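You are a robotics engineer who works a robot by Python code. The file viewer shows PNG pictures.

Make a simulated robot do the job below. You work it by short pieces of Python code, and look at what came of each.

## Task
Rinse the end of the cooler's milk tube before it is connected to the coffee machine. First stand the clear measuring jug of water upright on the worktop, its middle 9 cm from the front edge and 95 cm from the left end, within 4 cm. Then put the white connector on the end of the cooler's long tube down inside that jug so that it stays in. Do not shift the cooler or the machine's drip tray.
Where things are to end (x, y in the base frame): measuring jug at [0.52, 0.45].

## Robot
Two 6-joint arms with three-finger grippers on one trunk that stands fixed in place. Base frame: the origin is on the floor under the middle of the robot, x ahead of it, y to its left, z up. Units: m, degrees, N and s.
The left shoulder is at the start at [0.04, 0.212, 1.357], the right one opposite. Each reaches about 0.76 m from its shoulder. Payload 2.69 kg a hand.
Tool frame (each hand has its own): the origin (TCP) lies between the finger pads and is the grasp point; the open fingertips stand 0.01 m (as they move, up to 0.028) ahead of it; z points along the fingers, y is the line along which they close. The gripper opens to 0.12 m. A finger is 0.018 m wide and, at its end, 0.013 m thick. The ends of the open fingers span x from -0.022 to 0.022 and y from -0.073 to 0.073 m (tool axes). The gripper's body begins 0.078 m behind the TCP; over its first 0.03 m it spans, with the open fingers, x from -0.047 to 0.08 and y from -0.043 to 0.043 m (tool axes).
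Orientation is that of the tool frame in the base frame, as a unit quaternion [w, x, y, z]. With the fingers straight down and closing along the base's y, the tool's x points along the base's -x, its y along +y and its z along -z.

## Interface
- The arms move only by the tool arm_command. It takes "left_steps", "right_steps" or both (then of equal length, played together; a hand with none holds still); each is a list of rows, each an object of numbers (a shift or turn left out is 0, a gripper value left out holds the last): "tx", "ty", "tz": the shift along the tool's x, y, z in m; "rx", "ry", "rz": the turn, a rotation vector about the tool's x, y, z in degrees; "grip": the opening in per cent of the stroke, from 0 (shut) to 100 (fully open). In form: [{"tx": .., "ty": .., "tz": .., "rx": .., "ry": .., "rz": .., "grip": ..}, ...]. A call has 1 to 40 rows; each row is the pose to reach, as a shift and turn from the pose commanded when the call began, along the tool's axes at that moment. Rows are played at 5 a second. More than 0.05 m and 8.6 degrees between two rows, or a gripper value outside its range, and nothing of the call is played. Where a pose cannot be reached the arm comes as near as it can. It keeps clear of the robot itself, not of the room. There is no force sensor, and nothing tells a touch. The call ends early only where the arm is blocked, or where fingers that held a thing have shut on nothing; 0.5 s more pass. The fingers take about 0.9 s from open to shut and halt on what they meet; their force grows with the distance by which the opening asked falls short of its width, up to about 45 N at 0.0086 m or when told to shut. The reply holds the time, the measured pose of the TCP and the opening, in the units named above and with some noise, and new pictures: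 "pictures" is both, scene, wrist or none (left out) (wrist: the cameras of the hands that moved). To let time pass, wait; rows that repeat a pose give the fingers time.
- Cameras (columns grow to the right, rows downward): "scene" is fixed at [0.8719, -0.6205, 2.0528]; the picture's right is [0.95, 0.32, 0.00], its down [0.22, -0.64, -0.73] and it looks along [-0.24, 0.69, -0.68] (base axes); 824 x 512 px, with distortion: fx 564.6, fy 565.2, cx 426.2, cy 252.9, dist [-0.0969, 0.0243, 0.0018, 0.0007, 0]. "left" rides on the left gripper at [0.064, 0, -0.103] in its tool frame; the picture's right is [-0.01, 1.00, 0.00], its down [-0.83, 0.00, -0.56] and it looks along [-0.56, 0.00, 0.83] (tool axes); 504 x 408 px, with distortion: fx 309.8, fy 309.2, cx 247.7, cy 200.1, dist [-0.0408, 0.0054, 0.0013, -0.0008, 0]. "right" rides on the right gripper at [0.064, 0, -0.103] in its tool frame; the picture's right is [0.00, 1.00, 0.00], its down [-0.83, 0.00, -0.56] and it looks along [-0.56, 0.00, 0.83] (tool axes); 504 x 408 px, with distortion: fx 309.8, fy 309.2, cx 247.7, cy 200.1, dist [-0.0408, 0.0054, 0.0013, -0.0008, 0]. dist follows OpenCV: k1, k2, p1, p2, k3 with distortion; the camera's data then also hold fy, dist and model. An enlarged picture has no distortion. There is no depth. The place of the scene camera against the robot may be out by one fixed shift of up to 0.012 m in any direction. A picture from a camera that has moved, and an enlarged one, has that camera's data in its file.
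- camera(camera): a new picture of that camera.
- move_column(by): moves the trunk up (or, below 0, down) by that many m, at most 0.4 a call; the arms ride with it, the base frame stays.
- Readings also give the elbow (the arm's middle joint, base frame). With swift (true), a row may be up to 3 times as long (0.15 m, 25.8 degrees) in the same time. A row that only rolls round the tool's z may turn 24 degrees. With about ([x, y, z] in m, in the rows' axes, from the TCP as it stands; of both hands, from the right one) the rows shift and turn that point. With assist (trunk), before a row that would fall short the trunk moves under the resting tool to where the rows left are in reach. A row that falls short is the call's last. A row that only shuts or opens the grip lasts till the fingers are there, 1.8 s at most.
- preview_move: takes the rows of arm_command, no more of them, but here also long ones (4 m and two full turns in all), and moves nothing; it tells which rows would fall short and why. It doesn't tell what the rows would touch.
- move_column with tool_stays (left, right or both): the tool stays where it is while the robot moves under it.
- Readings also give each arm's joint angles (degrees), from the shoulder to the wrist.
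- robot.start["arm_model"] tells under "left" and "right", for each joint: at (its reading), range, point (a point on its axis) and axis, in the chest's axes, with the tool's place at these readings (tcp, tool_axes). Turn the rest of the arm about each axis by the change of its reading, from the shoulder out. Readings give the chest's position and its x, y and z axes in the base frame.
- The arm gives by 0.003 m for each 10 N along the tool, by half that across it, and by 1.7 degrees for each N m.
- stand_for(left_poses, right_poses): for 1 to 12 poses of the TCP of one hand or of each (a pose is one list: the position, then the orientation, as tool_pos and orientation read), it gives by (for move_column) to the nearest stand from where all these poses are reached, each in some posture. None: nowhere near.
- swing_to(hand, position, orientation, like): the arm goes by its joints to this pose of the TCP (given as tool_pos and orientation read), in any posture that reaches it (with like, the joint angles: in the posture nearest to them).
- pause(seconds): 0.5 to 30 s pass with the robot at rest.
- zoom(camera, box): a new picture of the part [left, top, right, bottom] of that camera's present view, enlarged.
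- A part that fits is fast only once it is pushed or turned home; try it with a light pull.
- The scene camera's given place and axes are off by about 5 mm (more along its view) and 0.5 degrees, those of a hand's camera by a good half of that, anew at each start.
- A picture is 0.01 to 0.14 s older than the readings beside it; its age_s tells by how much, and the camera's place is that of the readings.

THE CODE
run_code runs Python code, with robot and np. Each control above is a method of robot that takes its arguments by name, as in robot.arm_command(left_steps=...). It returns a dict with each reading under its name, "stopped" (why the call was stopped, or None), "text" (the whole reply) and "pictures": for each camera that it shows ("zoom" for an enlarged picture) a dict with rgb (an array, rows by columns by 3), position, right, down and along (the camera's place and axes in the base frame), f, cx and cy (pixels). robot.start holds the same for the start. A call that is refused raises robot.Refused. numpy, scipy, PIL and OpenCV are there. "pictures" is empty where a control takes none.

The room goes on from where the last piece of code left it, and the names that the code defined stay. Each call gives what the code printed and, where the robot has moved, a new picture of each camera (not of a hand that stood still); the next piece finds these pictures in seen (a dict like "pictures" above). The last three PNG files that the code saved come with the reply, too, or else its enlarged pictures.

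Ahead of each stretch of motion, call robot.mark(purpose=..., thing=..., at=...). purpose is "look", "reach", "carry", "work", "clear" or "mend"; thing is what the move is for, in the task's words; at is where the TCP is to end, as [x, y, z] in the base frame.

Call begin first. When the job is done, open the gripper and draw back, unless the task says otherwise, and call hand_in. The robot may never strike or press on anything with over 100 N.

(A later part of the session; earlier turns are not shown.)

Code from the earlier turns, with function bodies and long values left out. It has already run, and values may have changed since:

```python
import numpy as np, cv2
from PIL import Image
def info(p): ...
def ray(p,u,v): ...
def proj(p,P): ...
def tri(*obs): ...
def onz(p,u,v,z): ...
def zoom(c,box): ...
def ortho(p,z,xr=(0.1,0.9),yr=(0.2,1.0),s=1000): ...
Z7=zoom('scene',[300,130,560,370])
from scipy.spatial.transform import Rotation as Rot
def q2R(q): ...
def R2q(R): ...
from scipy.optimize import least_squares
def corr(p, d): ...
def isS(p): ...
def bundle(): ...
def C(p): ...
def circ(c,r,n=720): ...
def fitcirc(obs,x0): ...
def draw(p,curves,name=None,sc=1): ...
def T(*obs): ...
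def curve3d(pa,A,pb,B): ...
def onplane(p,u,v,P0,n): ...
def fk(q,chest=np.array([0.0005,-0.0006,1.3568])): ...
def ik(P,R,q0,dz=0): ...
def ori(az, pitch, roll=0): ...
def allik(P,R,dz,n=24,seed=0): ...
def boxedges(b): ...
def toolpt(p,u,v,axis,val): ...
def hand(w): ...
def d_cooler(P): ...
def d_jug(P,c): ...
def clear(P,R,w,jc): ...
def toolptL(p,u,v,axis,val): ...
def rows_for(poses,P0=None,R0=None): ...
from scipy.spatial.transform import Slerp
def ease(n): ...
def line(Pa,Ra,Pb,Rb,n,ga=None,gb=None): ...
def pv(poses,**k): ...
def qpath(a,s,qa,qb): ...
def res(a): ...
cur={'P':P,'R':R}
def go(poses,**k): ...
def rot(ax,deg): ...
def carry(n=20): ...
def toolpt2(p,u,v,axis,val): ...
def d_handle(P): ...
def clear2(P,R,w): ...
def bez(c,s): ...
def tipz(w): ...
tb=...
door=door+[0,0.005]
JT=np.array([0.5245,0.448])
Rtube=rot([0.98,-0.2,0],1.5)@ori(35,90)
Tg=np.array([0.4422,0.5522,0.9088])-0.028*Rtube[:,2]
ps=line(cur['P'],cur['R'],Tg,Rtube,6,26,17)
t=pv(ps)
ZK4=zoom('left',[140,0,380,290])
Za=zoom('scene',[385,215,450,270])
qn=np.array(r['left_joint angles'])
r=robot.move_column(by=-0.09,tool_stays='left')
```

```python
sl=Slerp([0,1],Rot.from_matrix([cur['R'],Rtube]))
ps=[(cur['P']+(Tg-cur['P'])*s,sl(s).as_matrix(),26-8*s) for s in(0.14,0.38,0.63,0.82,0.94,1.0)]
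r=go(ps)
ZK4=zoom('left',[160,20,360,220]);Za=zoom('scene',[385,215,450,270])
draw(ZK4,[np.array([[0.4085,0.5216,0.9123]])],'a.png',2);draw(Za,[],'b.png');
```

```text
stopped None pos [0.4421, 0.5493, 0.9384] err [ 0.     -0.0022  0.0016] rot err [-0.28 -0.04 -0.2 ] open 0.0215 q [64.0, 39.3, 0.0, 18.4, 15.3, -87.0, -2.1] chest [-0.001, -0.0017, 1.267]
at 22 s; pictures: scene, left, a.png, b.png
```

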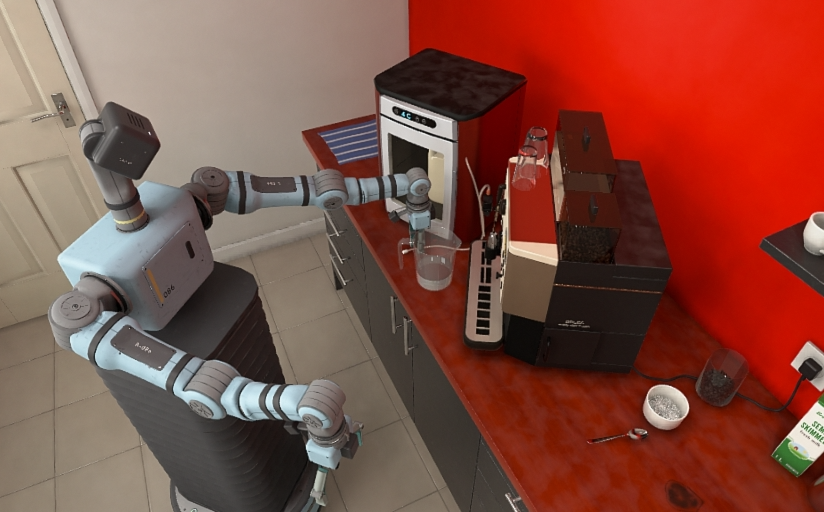

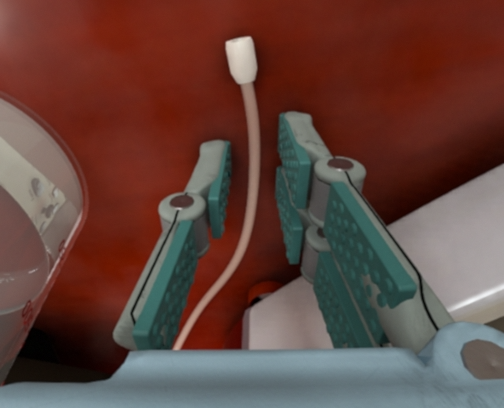

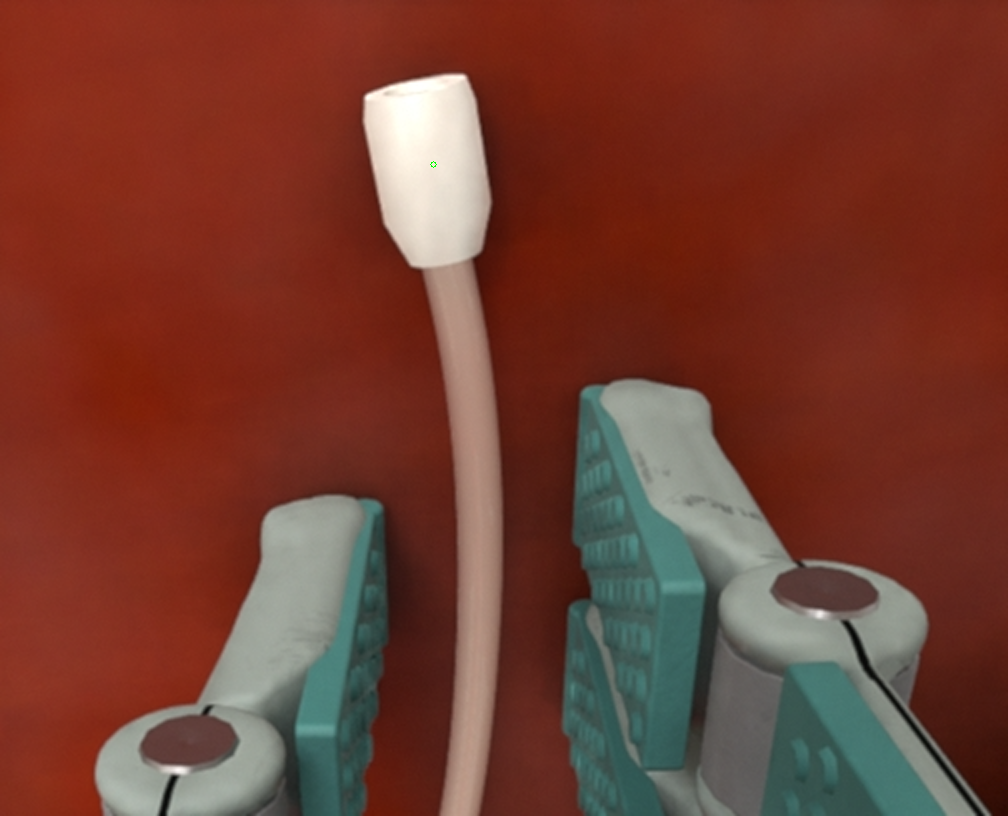

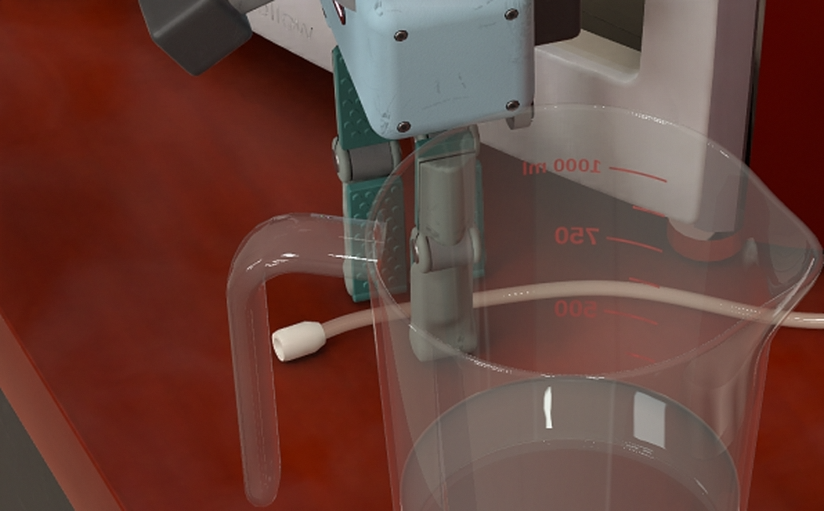

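```python
print('tip',T((Za,355,301),(ZK4,291,193.5)),'neck',T((Za,323,331),(ZK4,224,131)),'end',T((Za,278,347),(ZK4,208.5,43)))
curve3d(ZK4,[(231,165),(237,200),(238,320),(231,400)],Za,[(323,331),(350,322),(380,314),(410,309),(475,299),(520,292),(560,289)])
pp=np.array([robot.camera(camera='left')['pictures']['left']['position'] for i in range(6)])
print((pp-q2R(r['left_orientation'])@[0.064,0,-0.103]).round(4),Tg)
```

```text
tip (array([0.4182, 0.5476, 0.91  ]), [0.0002, 0.0002]) neck (array([0.4149, 0.5277, 0.9133]), [0.0, 0.0]) end (array([0.4037, 0.5166, 0.9127]), [0.0001, 0.0001])
(231, 165) [342. 324.] [0.4196 0.5327 0.9132] [0.0, 0.0]
(237, 200) [364. 318.] [0.425  0.538  0.9129] [0.0, 0.0]
(238, 320) [453. 302.] [0.4492 0.5555 0.9118] [0.0, 0.0]
(231, 400) [525. 291.] [0.4697 0.5677 0.9122] [0.0, 0.0]
[[0.4426 0.5503 0.9387]
 [0.4426 0.5503 0.9387]
 [0.4426 0.5503 0.9387]
 [0.4426 0.5503 0.9387]
 [0.4426 0.5503 0.9387]
 [0.4426 0.5503 0.9387]] [0.44205341 0.5514817  0.9367904 ]
at 22 s; pictures: none, as the robot has not moved
```

```python
Tg2=Tg+[0,0,-0.001]
r=go([(Tg2,Rtube,10),(Tg2,Rtube,0),(Tg2,Rtube,0)])
hold=0.0255
tp0=Tg2+hold*Rtube[:,2];Rup=ori(42,62)
sl=Slerp([0,1],Rot.from_matrix([Rtube,Rup]));lift=[]
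for u in np.linspace(0,1,13)[1:]:
    s=0.25*u+0.75*(3*u*u-2*u**3);R=sl(min(1,s**1.2)).as_matrix()
    tp=bez([tp0,tp0+[-0.003,-0.003,0.07],[0.445,0.54,1.08],[0.475,0.515,1.115]],s);lift.append((tp-hold*R[:,2],R,0))
q=np.array(r['left_joint angles'])
for P,R,gp in lift:
    q,e=ik(P,R,q,-0.09);print(P.round(3),q.round(),round(e,3),list(clear2(P,R,0.004).values()))
print(pv(lift))
```

```text
stopped None pos [0.443, 0.5491, 0.9372] err [ 0.0009 -0.0024  0.0014] rot err [-0.13  0.25 -0.3 ] open 0.0036 q [64.1, 39.2, 0.0, 18.8, 15.1, -87.5, -2.0] chest [-0.0005, -0.0007, 1.2656]
[0.442 0.551 0.943] [ 59.  40.   0.  28.  18. -92.   0.] 0.0 [(0.029, 'body'), (0.011, 'body'), (0.007, 'f1'), (0.058, 'body')]
[0.441 0.55  0.957] [ 55.  41.   0.  38.  21. -97.   3.] 0.0 [(0.029, 'body'), (0.013, 'body'), (0.02, 'f1'), (0.057, 'body')]
[0.44  0.548 0.976] [  52.   43.    0.   47.   24. -101.    7.] 0.0 [(0.027, 'body'), (0.017, 'body'), (0.038, 'f2'), (0.055, 'body')]
[0.44  0.546 0.999] [  50.   44.    0.   56.   27. -105.   11.] 0.0 [(0.034, 'body'), (0.022, 'body'), (0.06, 'f2'), (0.057, 'body')]
[0.44  0.542 1.024] [  48.   46.    0.   63.   29. -108.   14.] 0.0 [(0.04, 'p1'), (0.029, 'body'), (0.085, 'f2'), (0.066, 'body')]
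[0.442 0.538 1.051] [  48.   47.    0.   70.   30. -111.   18.] 0.0 [(0.04, 'k1'), (0.037, 'body'), (0.11, 'f2'), (0.072, 'k1')]
[0.445 0.533 1.075] [  49.   48.    0.   75.   30. -113.   21.] 0.0 [(0.041, 'f1'), (0.043, 'f2'), (0.134, 'f2'), (0.076, 'k1')]
[0.449 0.527 1.097] [  50.   47.    0.   80.   29. -115.   23.] 0.001 [(0.037, 'f1'), (0.047, 'f2'), (0.155, 'f2'), (0.076, 'f1')]
[0.454 0.521 1.114] [  50.   48.    0.   84.   29. -115.   26.] 0.004 [(0.04, 'f1'), (0.051, 'f2'), (0.172, 'f2'), (0.077, 'f1')]
[0.459 0.515 1.126] [  50.   47.    0.   87.   28. -115.   27.] 0.006 [(0.046, 'f1'), (0.055, 'f2'), (0.184, 'f2'), (0.08, 'f1')]
[0.463 0.51  1.134] [  50.   46.    0.   88.   26. -115.   28.] 0.007 [(0.051, 'f1'), (0.059, 'f2'), (0.191, 'f2'), (0.082, 'f1')]
[0.466 0.507 1.138] [  50.   46.    0.   89.   25. -115.   29.] 0.008 [(0.054, 'f1'), (0.061, 'f2'), (0.194, 'f2'), (0.083, 'f2')]
left hand would fall short: row 9, 10, 11, 12 (row 9: joint 5 at its end (1 is at the shoulder); short by 0.011 m and 1.0 degrees; another posture of the arm reaches the last pose; with assist the robot looks for a place from which the rows are in reach)
at 24 s; pictures: scene, left
```

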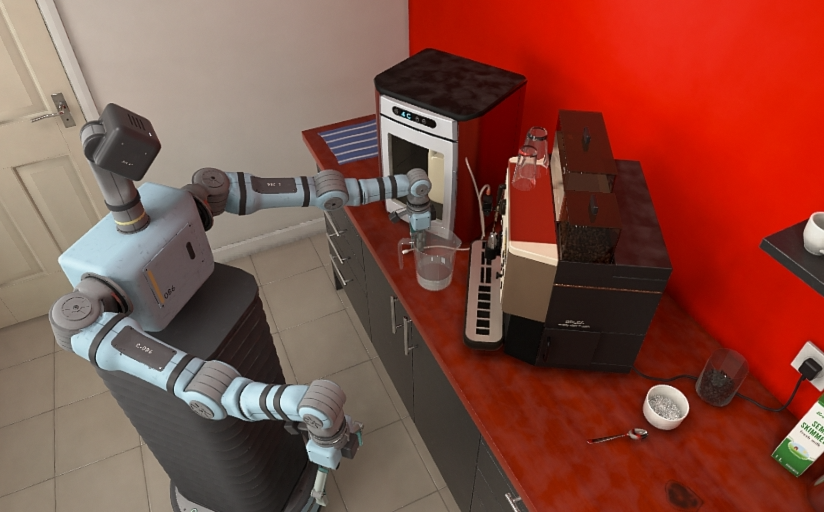

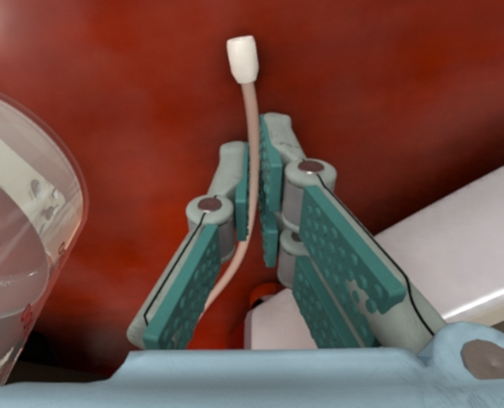

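```python
Rup=ori(40,46)
sl=Slerp([0,1],Rot.from_matrix([Rtube,Rup]));lift=[]
for u in np.linspace(0,1,13)[1:]:
    s=0.25*u+0.75*(3*u*u-2*u**3);R=sl(min(1,s**1.15)).as_matrix()
    tp=bez([tp0,tp0+[-0.003,-0.003,0.07],[0.447,0.54,1.08],[0.475,0.522,1.12]],s);lift.append((tp-hold*R[:,2],R,0))
q=np.array(r['left_joint angles'])
for P,R,gp in lift:
    q,e=ik(P,R,q,-0.09);print(P.round(3),q.round(),round(e,3),list(clear2(P,R,0.004).values()))
t=pv(lift);print(t)
if t.startswith('every'):
    robot.mark(purpose='carry',thing="white connector on the cooler's long tube",at=[float(x) for x in lift[-1][0]])
    r=go(lift)
    Za=zoom('scene',[385,150,505,295]);ZK5=zoom('left',[160,0,360,220])
```

```text
[0.441 0.551 0.943] [ 57.  40.   0.  31.  19. -93.   1.] 0.0 [(0.029, 'body'), (0.011, 'body'), (0.007, 'f1'), (0.057, 'body')]
[0.44  0.55  0.957] [ 52.  42.   0.  43.  23. -97.   5.] 0.0 [(0.028, 'body'), (0.015, 'body'), (0.019, 'f2'), (0.055, 'body')]
[0.439 0.548 0.976] [  47.   44.    0.   54.   27. -101.   10.] 0.0 [(0.027, 'body'), (0.021, 'body'), (0.037, 'f2'), (0.053, 'body')]
[0.439 0.545 0.999] [  43.   46.    0.   64.   31. -104.   15.] 0.0 [(0.034, 'body'), (0.028, 'body'), (0.059, 'f2'), (0.054, 'body')]
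[0.439 0.541 1.024] [  40.   49.    0.   74.   34. -105.   20.] 0.0 [(0.04, 'p1'), (0.036, 'f2'), (0.083, 'f2'), (0.061, 'body')]
[0.44  0.537 1.05 ] [  38.   51.    0.   82.   36. -106.   25.] 0.0 [(0.041, 'k1'), (0.039, 'f2'), (0.108, 'f2'), (0.071, 'k1')]
[0.443 0.532 1.075] [  37.   53.    0.   89.   36. -106.   30.] 0.0 [(0.042, 'f1'), (0.042, 'f2'), (0.132, 'f2'), (0.074, 'k1')]
[0.446 0.527 1.097] [  37.   54.    0.   95.   36. -106.   33.] 0.0 [(0.038, 'f1'), (0.045, 'f2'), (0.153, 'f2'), (0.079, 'f1')]
[0.45  0.521 1.114] [  36.   55.    0.  100.   34. -105.   36.] 0.0 [(0.042, 'f1'), (0.049, 'f2'), (0.17, 'f2'), (0.082, 'f1')]
[0.455 0.517 1.126] [  36.   54.    0.  103.   31. -105.   38.] 0.0 [(0.049, 'f1'), (0.052, 'f2'), (0.183, 'f2'), (0.086, 'f1')]
[0.459 0.513 1.134] [  36.   53.    0.  105.   29. -104.   39.] 0.0 [(0.055, 'f1'), (0.055, 'f2'), (0.191, 'f2'), (0.09, 'f1')]
[0.461 0.511 1.138] [  36.   53.    0.  106.   27. -104.   39.] 0.0 [(0.057, 'f2'), (0.057, 'f2'), (0.195, 'f2'), (0.091, 'f2')]
every row is in reach
stopped None pos [0.462, 0.5116, 1.1388] err [0.0006 0.001  0.0005] rot err [-0.04 -0.03  0.09] open 0.0036 q [36.1, 52.6, 0.0, 106.2, 27.0, -104.1, 38.6] chest [0.0002, -0.0005, 1.2644]
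at 27 s; pictures: scene, left, 093_zoom.png, 094_zoom.png
```

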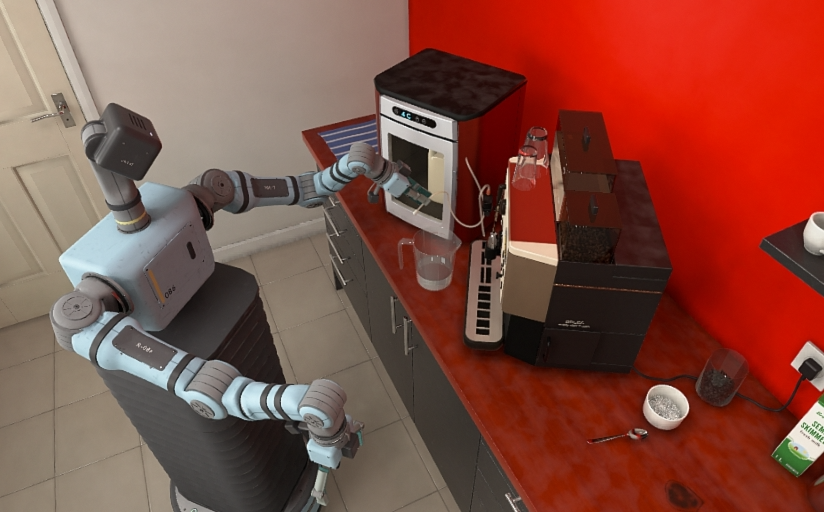

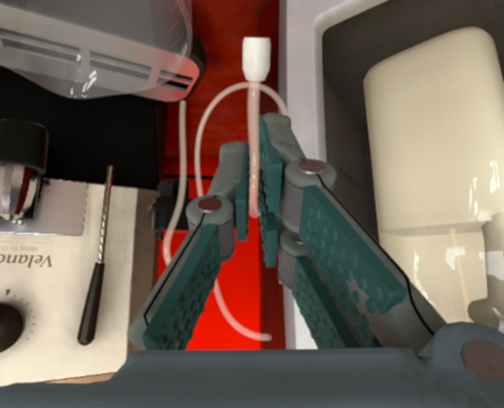

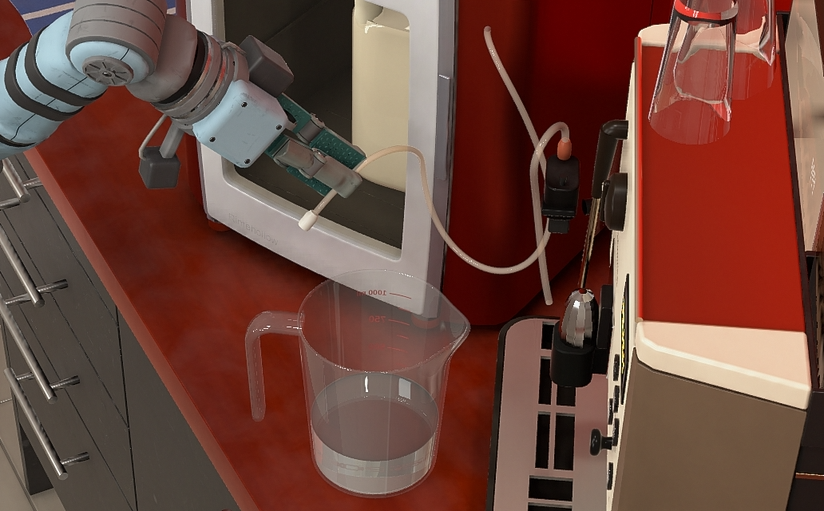

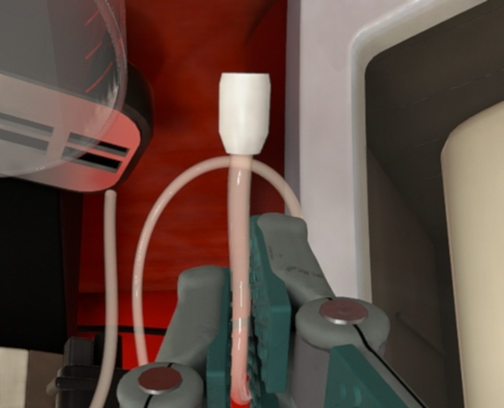

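```python
ce,e_=T((Za,304,227),(ZK5,245,73));Rm=q2R(r['left_orientation']);ce_t=Rm.T@(ce-r['left_tool_pos']);print(ce,e_,ce_t.round(4))
def fitc(p,pts,z,x0):
    Q=np.array([onz(C(p),u,v,z)[:2] for u,v in pts]);s=least_squares(lambda x:np.linalg.norm(Q-x[:2],axis=1)-x[2],x0);return s.x.round(4),np.abs(s.fun).max().round(4)
print('rim',fitc(Za,[(299,318),(372,268),(320,283),(425,283),(372,371),(320,356),(420,360)],1.053,[*JT,0.059]))
print('base',fitc(Za,[(311,452),(375,495),(330,481),(420,481),(438,450)],0.909,[*JT,0.05]))
JT=np.array([0.5245,0.448])
AZ=52;ud=np.array([np.cos(np.radians(AZ)),np.sin(np.radians(AZ)),0])
for pit in(68,73,78):
  for o in(0.008,0.016):
    for z in(0.985,0.975):
        R=ori(AZ,pit);P=np.array([*JT,z])+o*ud-hold*R[:,2];c=P+R@ce_t
        k=clear2(P,R,0.02);print(pit,o,z,k['jug'],k['handle'],'conn',c.round(3),d_jug(c[None],JT).round(3))
```

```text
[0.4482 0.4996 1.0829] [0.0001, 0.0001] [ 0.052  -0.0002  0.0275]
rim (array([0.5227, 0.4479, 0.0581]), np.float64(0.0012))
base (array([0.5234, 0.4517, 0.0514]), np.float64(0.0004))
68 0.008 0.985 (0.001, 'p2') (-0.003, 'p2') conn [0.5   0.417 0.964] [0.014]
68 0.008 0.975 (0.001, 'p2') (-0.007, 'p2') conn [0.5   0.417 0.954] [0.013]
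68 0.016 0.985 (0.007, 'p2') (0.005, 'p2') conn [0.505 0.423 0.964] [0.022]
68 0.016 0.975 (0.003, 'p2') (0.001, 'p2') conn [0.505 0.423 0.954] [0.021]
73 0.008 0.985 (0.006, 'p2') (0.003, 'p2') conn [0.499 0.415 0.968] [0.012]
73 0.008 0.975 (0.004, 'p2') (0.0, 'p2') conn [0.499 0.415 0.958] [0.012]
73 0.016 0.985 (0.01, 'f2') (0.011, 'p2') conn [0.504 0.422 0.968] [0.02]
73 0.016 0.975 (0.009, 'f2') (0.008, 'p2') conn [0.504 0.422 0.958] [0.02]
78 0.008 0.985 (0.012, 'p2') (0.009, 'p2') conn [0.499 0.414 0.972] [0.011]
78 0.008 0.975 (0.01, 'p2') (0.008, 'p2') conn [0.499 0.414 0.962] [0.011]
78 0.016 0.985 (0.01, 'f2') (0.017, 'p2') conn [0.503 0.421 0.972] [0.019]
78 0.016 0.975 (0.009, 'f2') (0.015, 'p2') conn [0.503 0.421 0.962] [0.019]
at 27 s; pictures: none, as the robot has not moved
```

```python
JT=np.array([0.5235,0.449])
tpA=cur['P']+hold*cur['R'][:,2];tpE=np.array([*JT,0.975])+0.012*ud
dip=[];n=18
def sm(x): x=np.clip(x,0,1);return 3*x*x-2*x**3
for i in range(1,n+1):
    u=i/n;a=sm(u/0.5);b=sm((u-0.27)/0.73)
    tp=np.array([*(tpA+(tpE-tpA)*a)[:2],tpA[2]+(tpE[2]-tpA[2])*b])
    R=ori(40+(AZ-40)*a,46+32*(0.2*sm(u)+0.8*b));dip.append((tp-hold*R[:,2],R,0))
q=np.array(r['left_joint angles'])
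for P,R,gp in dip:
    q,e=ik(P,R,q,-0.092);c=P+R@ce_t;k=clear2(P,R,0.004);print(P.round(3),q.round(),round(e,3),k['jug'],k['handle'],c.round(3),d_jug(c[None],JT).round(3))
print(pv(dip))
```

```text
[0.463 0.508 1.138] [  37.   51.    0.  106.   26. -105.   38.] 0.0 (0.055, 'f2') (0.089, 'f2') [0.45  0.496 1.082] [0.04]
[0.469 0.502 1.138] [  39.   48.    0.  105.   22. -107.   37.] 0.0 (0.052, 'f2') (0.084, 'f2') [0.455 0.49  1.083] [0.034]
[0.477 0.494 1.138] [  41.   43.    0.  104.   16. -110.   35.] 0.0 (0.049, 'f2') (0.078, 'f2') [0.463 0.481 1.083] [0.029]
[0.486 0.483 1.139] [  44.   38.    0.  102.    9. -112.   33.] 0.0 (0.048, 'f2') (0.073, 'f2') [0.473 0.47  1.083] [0.028]
[0.496 0.472 1.139] [  47.   33.    0.  100.    3. -113.   31.] 0.0 (0.049, 'f2') (0.069, 'f2') [0.483 0.458 1.083] [0.033]
[0.505 0.462 1.136] [  49.   29.    0.   97.   -3. -113.   31.] 0.0 (0.05, 'f2') (0.065, 'f2') [0.492 0.447 1.081] [0.038]
[0.513 0.454 1.129] [  51.   26.    0.   94.   -6. -113.   31.] 0.0 (0.05, 'f2') (0.059, 'f2') [0.5   0.437 1.075] [0.038]
[0.519 0.448 1.119] [  52.   24.    0.   90.   -7. -113.   32.] 0.0 (0.049, 'f2') (0.052, 'f2') [0.504 0.429 1.066] [0.033]
[0.522 0.447 1.107] [  52.   24.    0.   86.   -6. -112.   33.] 0.0 (0.045, 'f2') (0.044, 'f2') [0.506 0.426 1.055] [0.029]
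[0.523 0.448 1.093] [  53.   25.    0.   83.   -3. -112.   33.] 0.0 (0.034, 'f2') (0.037, 'f2') [0.504 0.424 1.042] [0.027]
[0.523 0.449 1.077] [  53.   25.    0.   79.   -1. -111.   34.] 0.0 (0.024, 'f2') (0.03, 'f2') [0.503 0.423 1.028] [0.024]
[0.524 0.45  1.061] [  54.   26.    0.   75.    2. -110.   34.] 0.0 (0.022, 'f2') (0.021, 'k2') [0.503 0.422 1.014] [0.022]
[0.525 0.451 1.046] [  54.   26.    0.   70.    3. -108.   34.] 0.0 (0.02, 'f2') (0.016, 'k2') [0.502 0.421 1.001] [0.02]
[0.526 0.452 1.031] [  55.   26.    0.   64.    5. -107.   34.] 0.0 (0.019, 'f2') (0.013, 'k2') [0.501 0.42  0.989] [0.018]
[0.527 0.453 1.019] [  57.   26.    0.   59.    6. -105.   34.] 0.0 (0.017, 'p2') (0.012, 'k2') [0.501 0.419 0.978] [0.017]
[0.527 0.454 1.009] [  58.   26.    0.   55.    7. -103.   33.] 0.0 (0.014, 'p2') (0.011, 'p2') [0.5   0.419 0.97 ] [0.016]
[0.527 0.454 1.002] [  59.   26.    0.   51.    7. -102.   33.] 0.0 (0.015, 'p2') (0.012, 'p2') [0.5   0.419 0.964] [0.015]
[0.528 0.454 1.   ] [  59.   26.    0.   50.    7. -101.   32.] 0.0 (0.014, 'p2') (0.011, 'p2') [0.5   0.419 0.962] [0.015]
every row is in reach
at 27 s; pictures: scene
```

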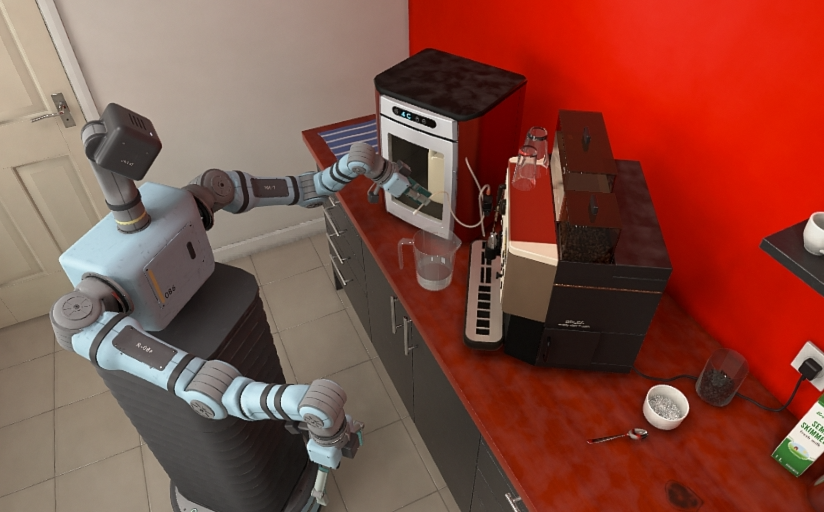

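```python
robot.mark(purpose='carry',thing="white connector on the cooler's long tube",at=[float(x) for x in dip[-1][0]])
r=go(dip)
Za=zoom('scene',[385,150,505,295]);Zb=zoom('scene',[400,215,485,295])
```

```text
stopped None pos [0.5283, 0.4541, 0.9986] err [ 0.0007 -0.0002 -0.0013] rot err [-0.19 -0.09 -0.02] open 0.0036 q [59.1, 26.2, 0.0, 49.9, 7.4, -101.0, 32.5] chest [0.0004, -0.0006, 1.2644]
at 31 s; pictures: scene, left, 099_zoom.png, 100_zoom.png
```

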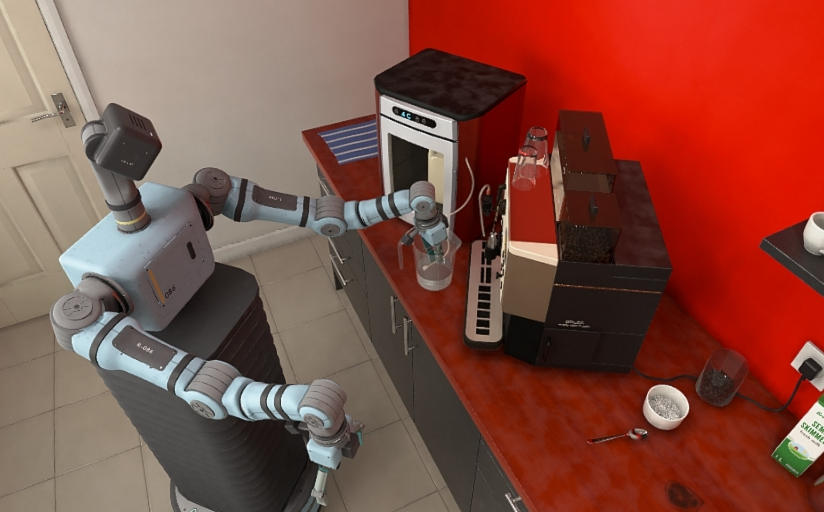

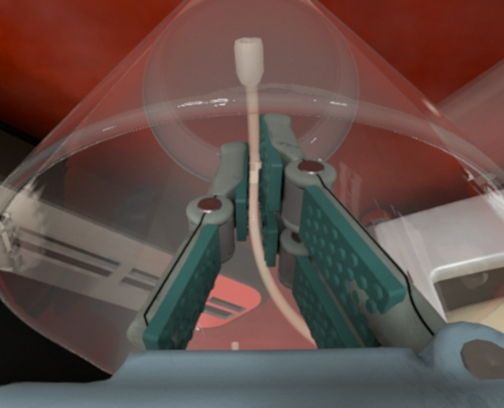

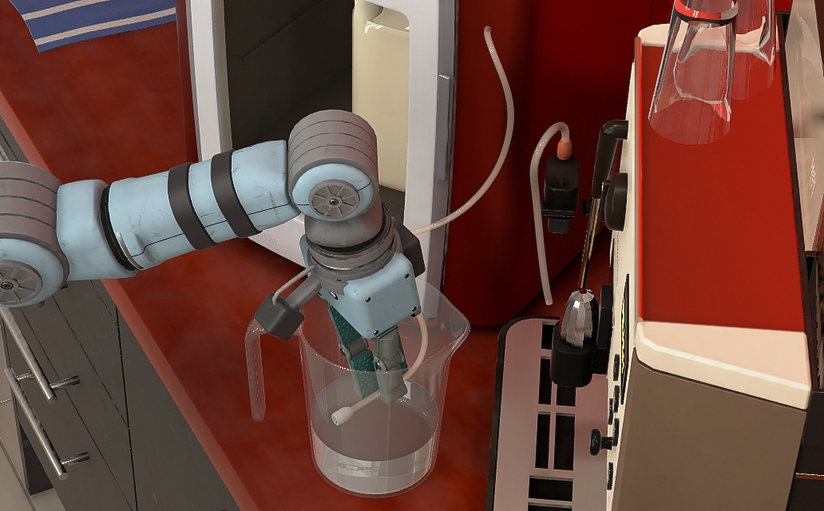

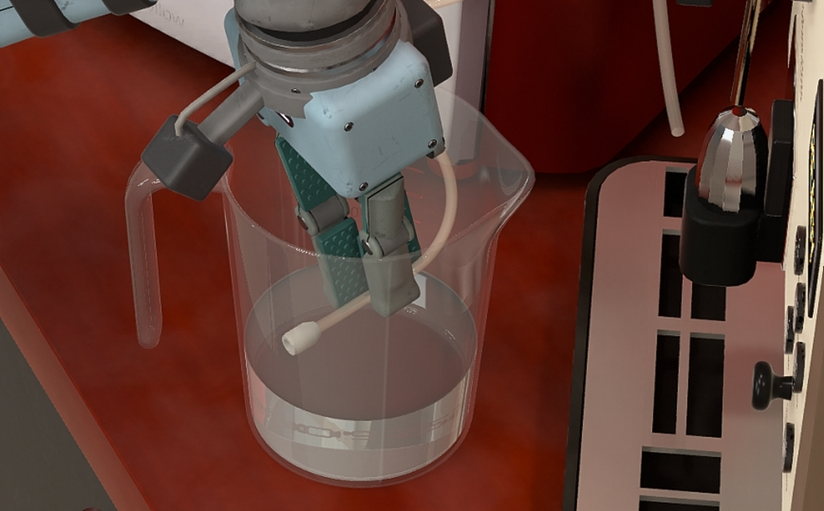

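```python
robot.mark(purpose='clear',thing="white connector on the cooler's long tube",at=[float(x) for x in cur['P']])
r=go([(cur['P'],cur['R'],19)])
Za=zoom('scene',[385,150,505,295]);Zb=zoom('scene',[400,215,485,295])
```

```text
stopped None pos [0.5285, 0.4542, 0.9983] err [ 0.0009 -0.0001 -0.0016] rot err [-0.19 -0.09 -0.02] open 0.0229 q [59.2, 26.2, 0.0, 49.6, 7.3, -100.9, 32.4] chest [0.0005, -0.0006, 1.2644]
at 32 s; pictures: scene, left, 103_zoom.png, 104_zoom.png
```

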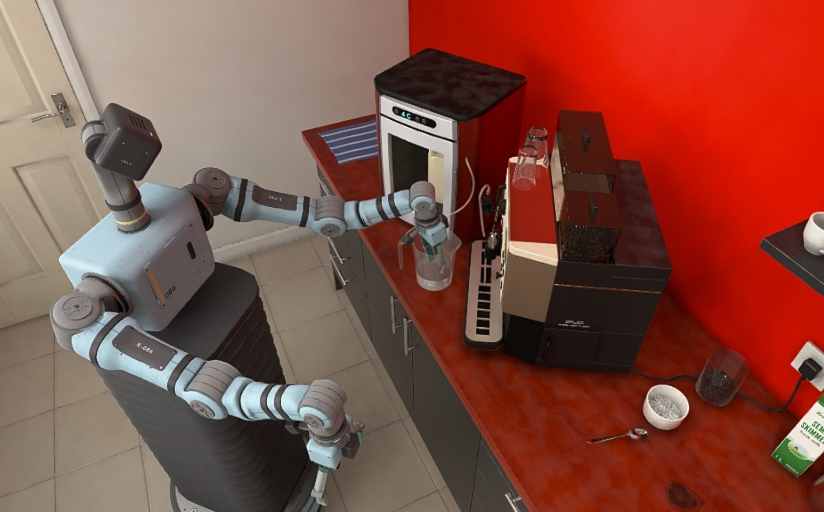

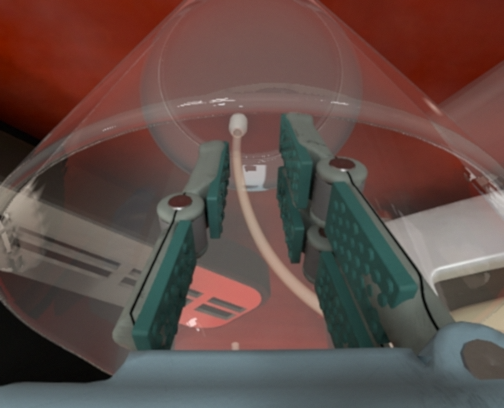

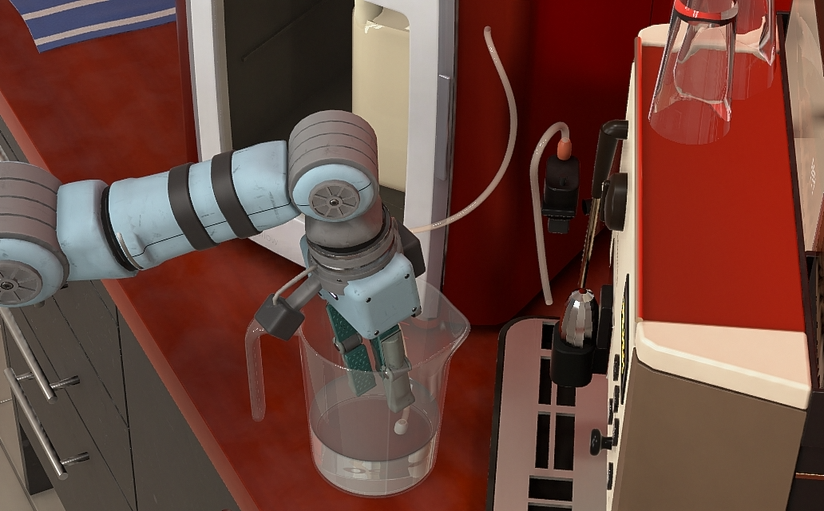

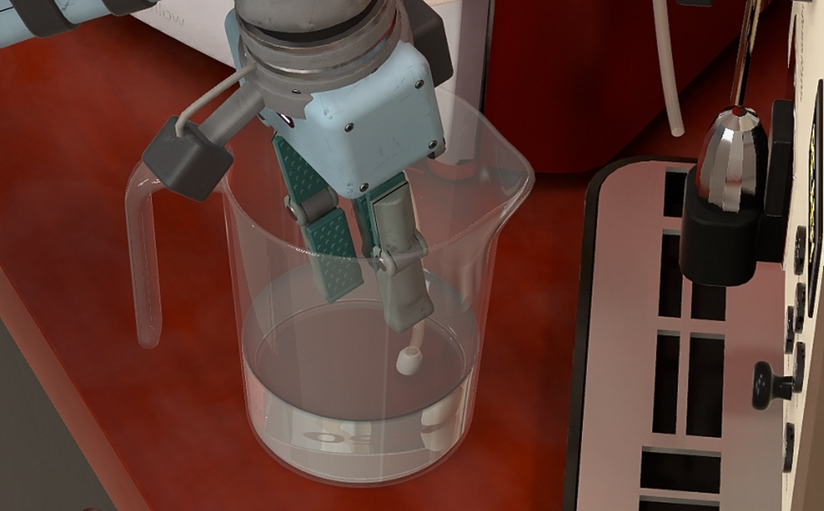

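```python
L6=seen['left']
print('connector',T((Zb,409,362),(L6,238,124)))
print('base',fitc(Za,[(310,452),(374,495),(329,481),(419,481),(437,450)],0.909,[*JT,0.05]))
lat=np.array([-ud[1],ud[0],0])
outp=[];n=9
for i in range(1,n+1):
    u=i/n;b=0.3*u+0.7*sm(u)
    tp=tpE+[0,0,0.115*b]-0.004*min(1,3*b)*lat-0.004*b*ud
    R=ori(AZ,78-22*b**1.6);outp.append((tp-hold*R[:,2],R,19))
q=np.array(r['left_joint angles'])
print(clear2(cur['P'],cur['R'],0.023))
for P,R,gp in outp:
    q,e=ik(P,R,q,-0.092);k=clear2(P,R,0.023);print(P.round(3),q.round(),round(e,3),k['jug'],k['handle'])
print(pv(outp))
Zc=zoom('left',[180,90,420,360])
```

```text
connector (array([0.5432, 0.4575, 0.9312]), [0.0009, 0.0009])
base (array([0.5226, 0.4514, 0.0514]), np.float64(0.0004))
{'jug': (0.012, 'f2'), 'cooler': (0.106, 'f2'), 'top': (0.06, 'f2'), 'handle': (0.012, 'p2')}
[0.528 0.454 1.007] [  60.   26.    0.   51.    7. -102.   32.] 0.0 (0.013, 'f2') (0.012, 'p2')
[0.528 0.452 1.018] [  60.   26.    0.   53.    6. -104.   33.] 0.0 (0.014, 'f2') (0.012, 'k2')
[0.529 0.45  1.032] [  59.   26.    0.   57.    6. -106.   33.] 0.0 (0.017, 'f2') (0.013, 'k2')
[0.528 0.449 1.048] [  59.   26.    0.   63.    4. -109.   33.] 0.0 (0.019, 'f2') (0.016, 'k2')
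[0.527 0.447 1.065] [  57.   25.    0.   69.    2. -111.   34.] 0.0 (0.021, 'f2') (0.023, 'f2')
[0.526 0.445 1.081] [  56.   25.    0.   75.    0. -112.   34.] 0.0 (0.024, 'f2') (0.028, 'f2')
[0.524 0.444 1.095] [  55.   24.    0.   80.   -3. -113.   33.] 0.0 (0.031, 'f1') (0.033, 'f2')
[0.523 0.442 1.105] [  54.   24.    0.   84.   -5. -114.   33.] 0.0 (0.036, 'f1') (0.038, 'f2')
[0.523 0.442 1.111] [  54.   23.    0.   86.   -6. -114.   32.] 0.0 (0.041, 'f1') (0.042, 'f2')
every row is in reach
at 32 s; pictures: scene, 107_zoom.png
```

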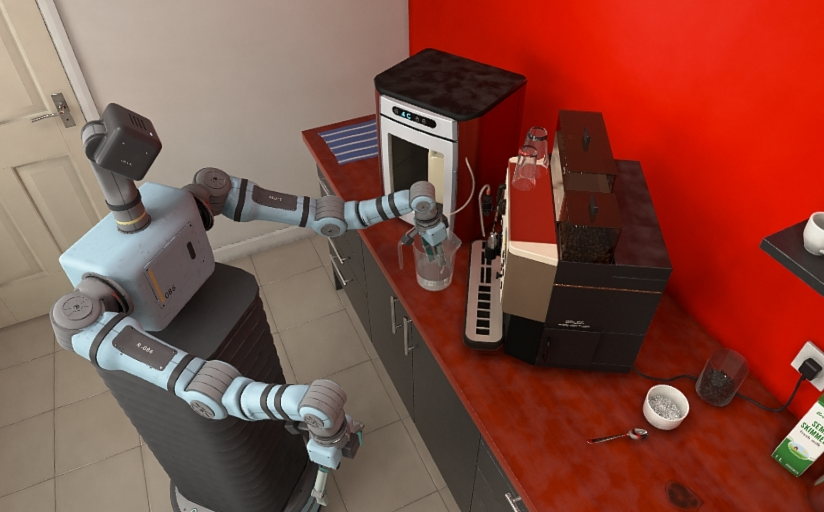

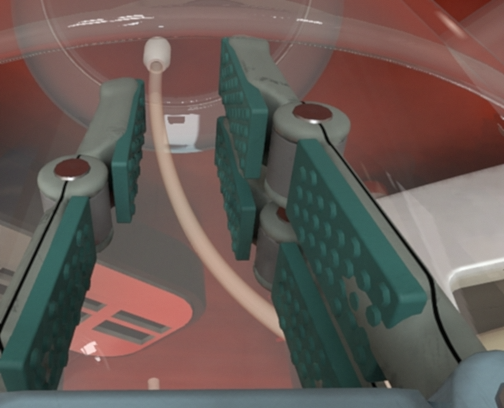

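```python
outp=[];n=16
ctrl=[tpE,tpE+[0,0,0.05]-0.007*ud-0.006*lat,tpE+[0,0,0.115]-0.012*ud-0.008*lat,tpE+[0,0,0.135]-0.03*ud-0.01*lat,tpE+[0,0,0.14]-0.15*ud-0.015*lat]
for i in range(1,n+1):
    u=i/n;s=0.25*u+0.75*sm(u**1.15);tp=bez(ctrl,s);b=(tp[2]-tpE[2])/0.14
    R=ori(AZ,78-30*b**1.9-10*sm((s-0.5)/0.5));outp.append((tp-hold*R[:,2],R,19+81*np.clip((i-12)/4,0,1)))
q=np.array(r['left_joint angles']);pr=cur['R']
for P,R,gp in outp:
    q,e=ik(P,R,q,-0.092);k=clear2(P,R,gp*0.0012);ft=P+R@[-0.022,0.018,0.028]
    print(P.round(3),q.round(),round(e,3),round(np.degrees(Rot.from_matrix(pr.T@R).magnitude()),1),k['jug'],k['handle'],'far tip',round((ft-[*JT,0])@ud,3),round(ft[2],3));pr=R
print(pv(outp))
```

```text
[0.528 0.454 1.004] [  59.   26.    0.   51.    7. -102.   32.] 0.0 0.0 (0.012, 'p2') (0.011, 'p2') far tip 0.034 0.981
[0.528 0.452 1.01 ] [  60.   26.    0.   52.    7. -103.   32.] 0.0 0.2 (0.014, 'f2') (0.012, 'p2') far tip 0.033 0.987
[0.527 0.451 1.018] [  60.   26.    0.   53.    7. -105.   33.] 0.0 0.4 (0.015, 'p2') (0.011, 'k2') far tip 0.032 0.996
[0.527 0.449 1.03 ] [  60.   26.    0.   56.    6. -107.   33.] 0.0 0.9 (0.017, 'k2') (0.011, 'k2') far tip 0.03 1.007
[0.526 0.446 1.043] [  59.   26.    0.   60.    5. -109.   33.] 0.0 1.6 (0.018, 'k1') (0.012, 'k2') far tip 0.028 1.021
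[0.525 0.442 1.057] [  58.   25.    0.   66.    4. -111.   34.] 0.0 2.4 (0.019, 'k2') (0.017, 'f2') far tip 0.025 1.037
[0.523 0.438 1.073] [  57.   25.    0.   72.    2. -114.   34.] 0.0 3.2 (0.025, 'f1') (0.018, 'f2') far tip 0.021 1.054
[0.519 0.431 1.087] [  56.   24.    0.   78.   -1. -115.   34.] 0.004 3.8 (0.024, 'f1') (0.019, 'f2') far tip 0.015 1.071
[0.513 0.423 1.1  ] [  53.   22.    0.   85.   -4. -115.   34.] 0.011 4.2 (0.024, 'f2') (0.021, 'f2') far tip 0.006 1.087
[0.506 0.411 1.111] [  49.   19.    0.   94.  -11. -115.   33.] 0.016 5.3 (0.024, 'f2') (0.027, 'f2') far tip -0.007 1.1
[0.496 0.396 1.119] [  46.   15.    0.  103.  -20. -115.   30.] 0.016 5.6 (0.028, 'f2') (0.035, 'f2') far tip -0.024 1.112
[0.484 0.379 1.124] [  42.    9.    0.  110.  -29. -115.   26.] 0.012 4.9 (0.038, 'f2') (0.045, 'f2') far tip -0.044 1.12
[0.47  0.36  1.127] [  40.    4.    0.  117.  -38. -115.   21.] 0.007 3.7 (0.055, 'f2') (0.052, 'f2') far tip -0.067 1.125
[0.457 0.341 1.129] [  39.   -2.    0.  122.  -44. -115.   17.] 0.001 2.2 (0.077, 'f2') (0.064, 'f2') far tip -0.09 1.128
[0.445 0.325 1.13 ] [  37.   -7.    0.  125.  -51. -113.   13.] 0.0 1.0 (0.1, 'f2') (0.081, 'f2') far tip -0.11 1.13
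[0.438 0.315 1.131] [  36.  -11.    0.  127.  -55. -111.   11.] 0.0 0.3 (0.12, 'f2') (0.098, 'f2') far tip -0.122 1.131
left hand would fall short: row 9, 10, 11, 12, 13, 14, 15, 16 (row 9: joint 5 at its end (1 is at the shoulder); short by 0.018 m and 4.0 degrees; another posture of the arm reaches the last pose; with assist the robot looks for a place from which the rows are in reach)
at 32 s; pictures: scene
```

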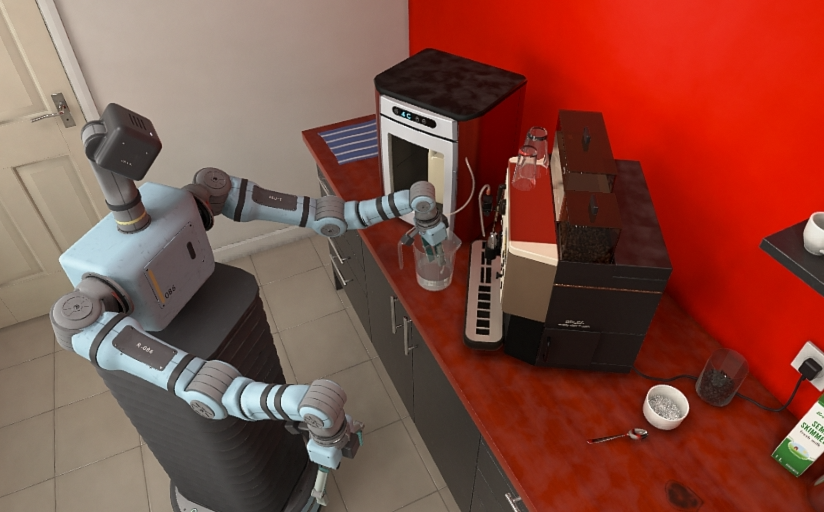

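```python
outp=[];n=16
ctrl=[tpE,tpE+[0,0,0.05]-0.006*ud-0.007*lat,tpE+[0,0,0.115]-0.008*ud-0.009*lat,tpE+[0,0,0.135]-0.025*ud-0.005*lat,tpE+[0,0,0.135]-0.15*ud+0.01*lat]
for i in range(1,n+1):
    u=i/n;s=0.25*u+0.75*sm(u**1.15);tp=bez(ctrl,s);b=(tp[2]-tpE[2])/0.135
    R=ori(AZ-10*sm((s-0.4)/0.6),78-42*b**2.1-2*sm((s-0.5)/0.5));outp.append((tp-hold*R[:,2],R,19+81*np.clip((i-12)/4,0,1)))
q=np.array(r['left_joint angles']);pr=cur['R']
for P,R,gp in outp:
    q,e=ik(P,R,q,-0.092);k=clear2(P,R,gp*0.0012);ft=P+R@[-0.022,0.018,0.028]
    print(P.round(3),q.round(),round(e,3),round(np.degrees(Rot.from_matrix(pr.T@R).magnitude()),1),k['jug'],k['handle'],'far tip',round((ft-[*JT,0])@ud,3),round(ft[2],3));pr=R
print(pv(outp))
```

```text
[0.528 0.454 1.004] [  59.   26.    0.   50.    7. -102.   32.] 0.0 0.0 (0.013, 'f2') (0.012, 'p2') far tip 0.034 0.981
[0.528 0.453 1.01 ] [  60.   26.    0.   51.    7. -103.   32.] 0.0 0.2 (0.014, 'f2') (0.012, 'p2') far tip 0.033 0.987
[0.528 0.451 1.018] [  60.   26.    0.   53.    7. -104.   33.] 0.0 0.5 (0.015, 'p2') (0.011, 'k2') far tip 0.032 0.996
[0.528 0.449 1.029] [  60.   26.    0.   56.    6. -106.   33.] 0.0 1.1 (0.017, 'p2') (0.012, 'k2') far tip 0.031 1.008
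[0.527 0.447 1.043] [  59.   26.    0.   61.    5. -109.   33.] 0.0 2.1 (0.018, 'k1') (0.012, 'k2') far tip 0.029 1.022
[0.526 0.443 1.057] [  57.   25.    0.   67.    3. -111.   34.] 0.0 3.3 (0.019, 'k2') (0.017, 'k2') far tip 0.027 1.038
[0.523 0.439 1.072] [  55.   24.    0.   75.    1. -113.   34.] 0.0 4.6 (0.025, 'f1') (0.019, 'f2') far tip 0.023 1.055
[0.518 0.433 1.086] [  52.   23.    0.   84.   -3. -114.   34.] 0.0 5.7 (0.026, 'f1') (0.02, 'f2') far tip 0.017 1.073
[0.511 0.425 1.098] [  48.   22.    0.   94.   -7. -115.   33.] 0.0 6.3 (0.025, 'f2') (0.021, 'f2') far tip 0.008 1.089
[0.501 0.415 1.108] [  44.   21.    0.  103.  -11. -115.   31.] 0.0 6.5 (0.024, 'f2') (0.023, 'f2') far tip -0.004 1.102
[0.488 0.403 1.115] [  40.   19.    0.  112.  -15. -114.   29.] 0.0 5.9 (0.026, 'f2') (0.028, 'f2') far tip -0.021 1.113
[0.473 0.389 1.12 ] [  36.   17.    0.  121.  -19. -114.   26.] 0.0 4.6 (0.032, 'f2') (0.035, 'f2') far tip -0.041 1.12
[0.456 0.372 1.123] [  33.   13.    0.  128.  -23. -115.   22.] 0.0 3.0 (0.049, 'f2') (0.039, 'f2') far tip -0.064 1.124
[0.439 0.356 1.124] [  30.    8.    0.  133.  -29. -115.   17.] 0.0 1.6 (0.072, 'f2') (0.051, 'f2') far tip -0.088 1.126
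[0.424 0.341 1.124] [  29.    3.    0.  138.  -34. -115.   12.] 0.0 0.6 (0.096, 'f2') (0.069, 'f2') far tip -0.108 1.127
[0.415 0.332 1.124] [  28.   -1.    0.  140.  -38. -115.    8.] 0.0 0.1 (0.117, 'f2') (0.087, 'f2') far tip -0.121 1.127
every row is in reach
at 32 s; pictures: scene
```

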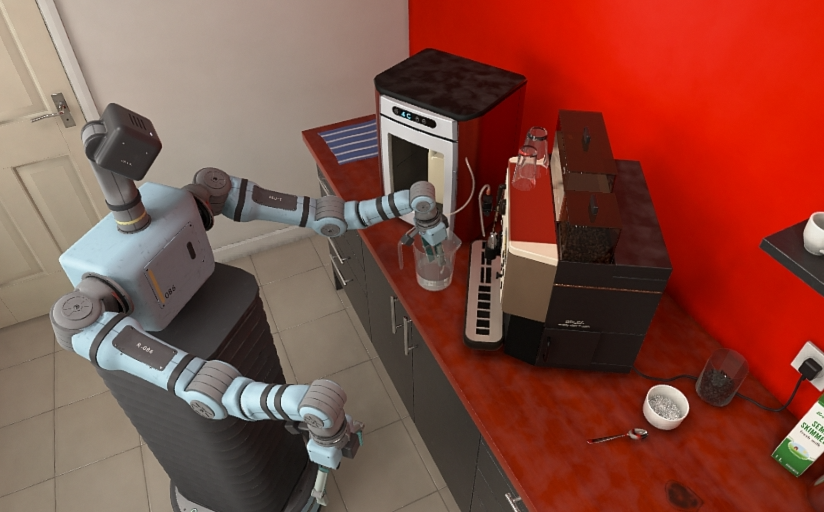

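```python
outp=[]
for i in range(1,n+1):
    u=i/n;s=0.25*u+0.75*sm(u**1.15);tp=bez(ctrl,s);b=(tp[2]-tpE[2])/0.135
    R=ori(AZ-10*sm((s-0.4)/0.6),78-44*b**2.1-4*sm((s-0.5)/0.5));outp.append((tp-hold*R[:,2],R,19+81*np.clip((i-12)/4,0,1)))
print(min(clear2(P,R,gp*0.0012)['jug'] for P,R,gp in outp),min(clear2(P,R,gp*0.0012)['handle'] for P,R,gp in outp))
t=pv(outp);print(t)
if t.startswith('every'):
    robot.mark(purpose='clear',thing="white connector on the cooler's long tube",at=[float(x) for x in outp[-1][0]])
    r=go(outp)
    Za=zoom('scene',[385,150,505,295]);Zb=zoom('scene',[400,215,485,295])
```

```text
(0.013, 'f2') (0.011, 'k2')
every row is in reach
stopped None pos [0.4144, 0.3322, 1.1216] err [ 0.0002  0.0006 -0.0011] rot err [ 0.02 -0.05 -0.03] open 0.1192 q [23.9, -2.9, 0.0, 141.1, -39.9, -106.9, 8.7] chest [0.0006, -0.0011, 1.2652]
at 36 s; pictures: scene, left, 115_zoom.png, 116_zoom.png
```

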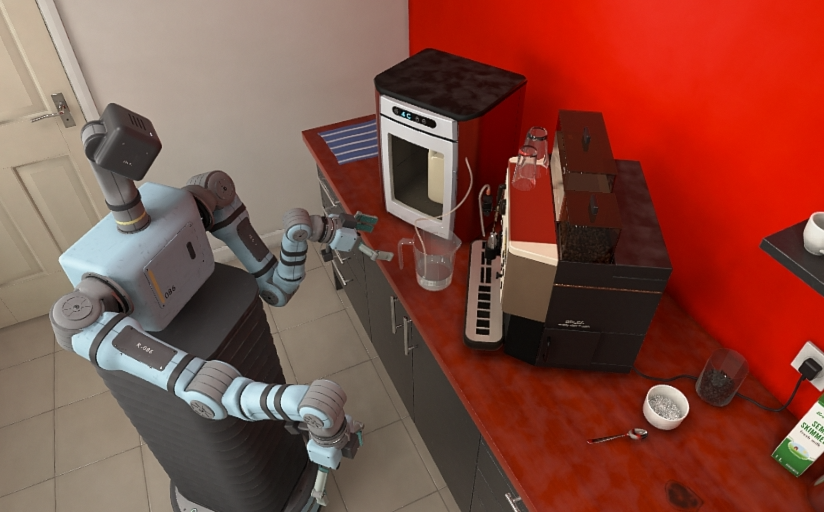

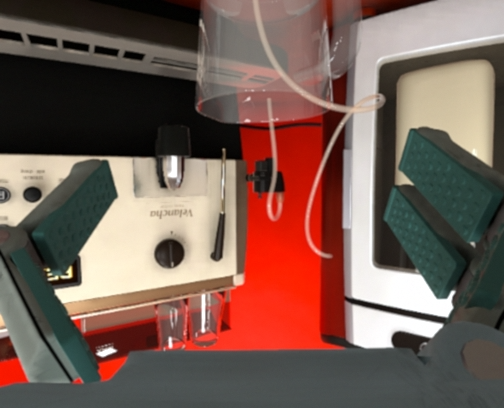

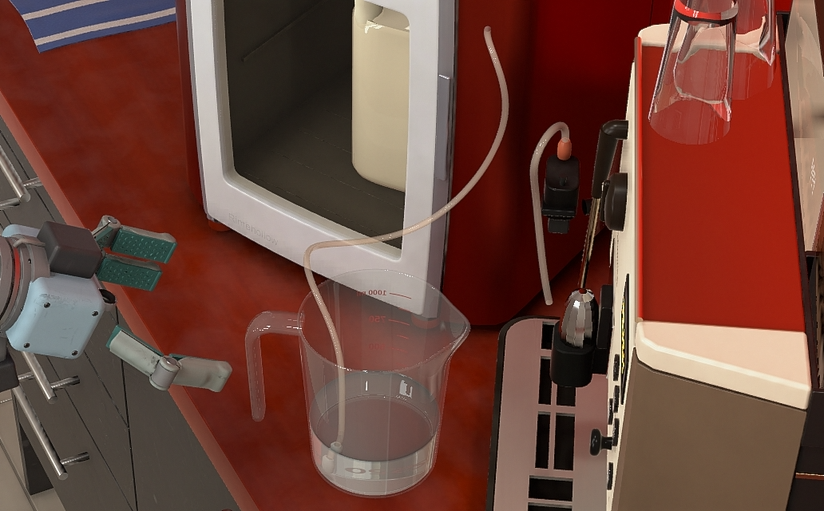

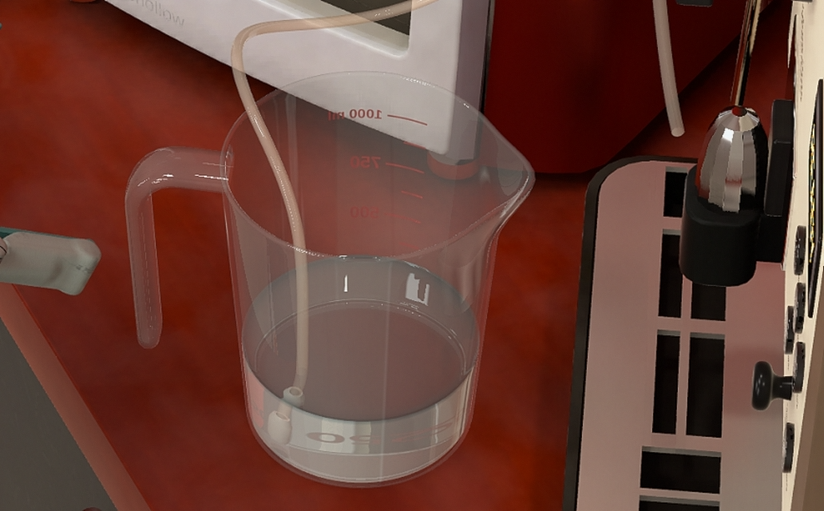

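```python
robot.pause(seconds=6)
Zb2=zoom('scene',[400,215,485,295]);Z7b=zoom('scene',[300,130,560,370])
def diff(a,b): return np.clip(np.abs(a['rgb'].astype(int)-b['rgb'].astype(int))*4,0,255).astype(np.uint8)
Image.fromarray(Zb2['rgb']).save('a.png');Image.fromarray(diff(Zb,Zb2)).save('b.png');Image.fromarray(diff(Z7,Z7b)).save('c.png')
print('base',fitc(Zb2,[(246,420),(355,488),(280,466),(430,466),(470,415)],0.909,[*JT,0.05]))
print([(onz(C(Zb2),292,400,z),round(float(np.linalg.norm(onz(C(Zb2),292,400,z)[:2]-JT)),3)) for z in(0.92,0.93,0.94,0.95)])
```

```text
base (array([0.5232, 0.4468, 0.0502]), np.float64(0.001))
[(array([0.4988, 0.43  , 0.92  ]), 0.031), (array([0.502 , 0.4207, 0.93  ]), 0.036), (array([0.5053, 0.4114, 0.94  ]), 0.042), (array([0.5086, 0.4021, 0.95  ]), 0.049)]
at 42 s; pictures: scene, a.png, b.png, c.png
```

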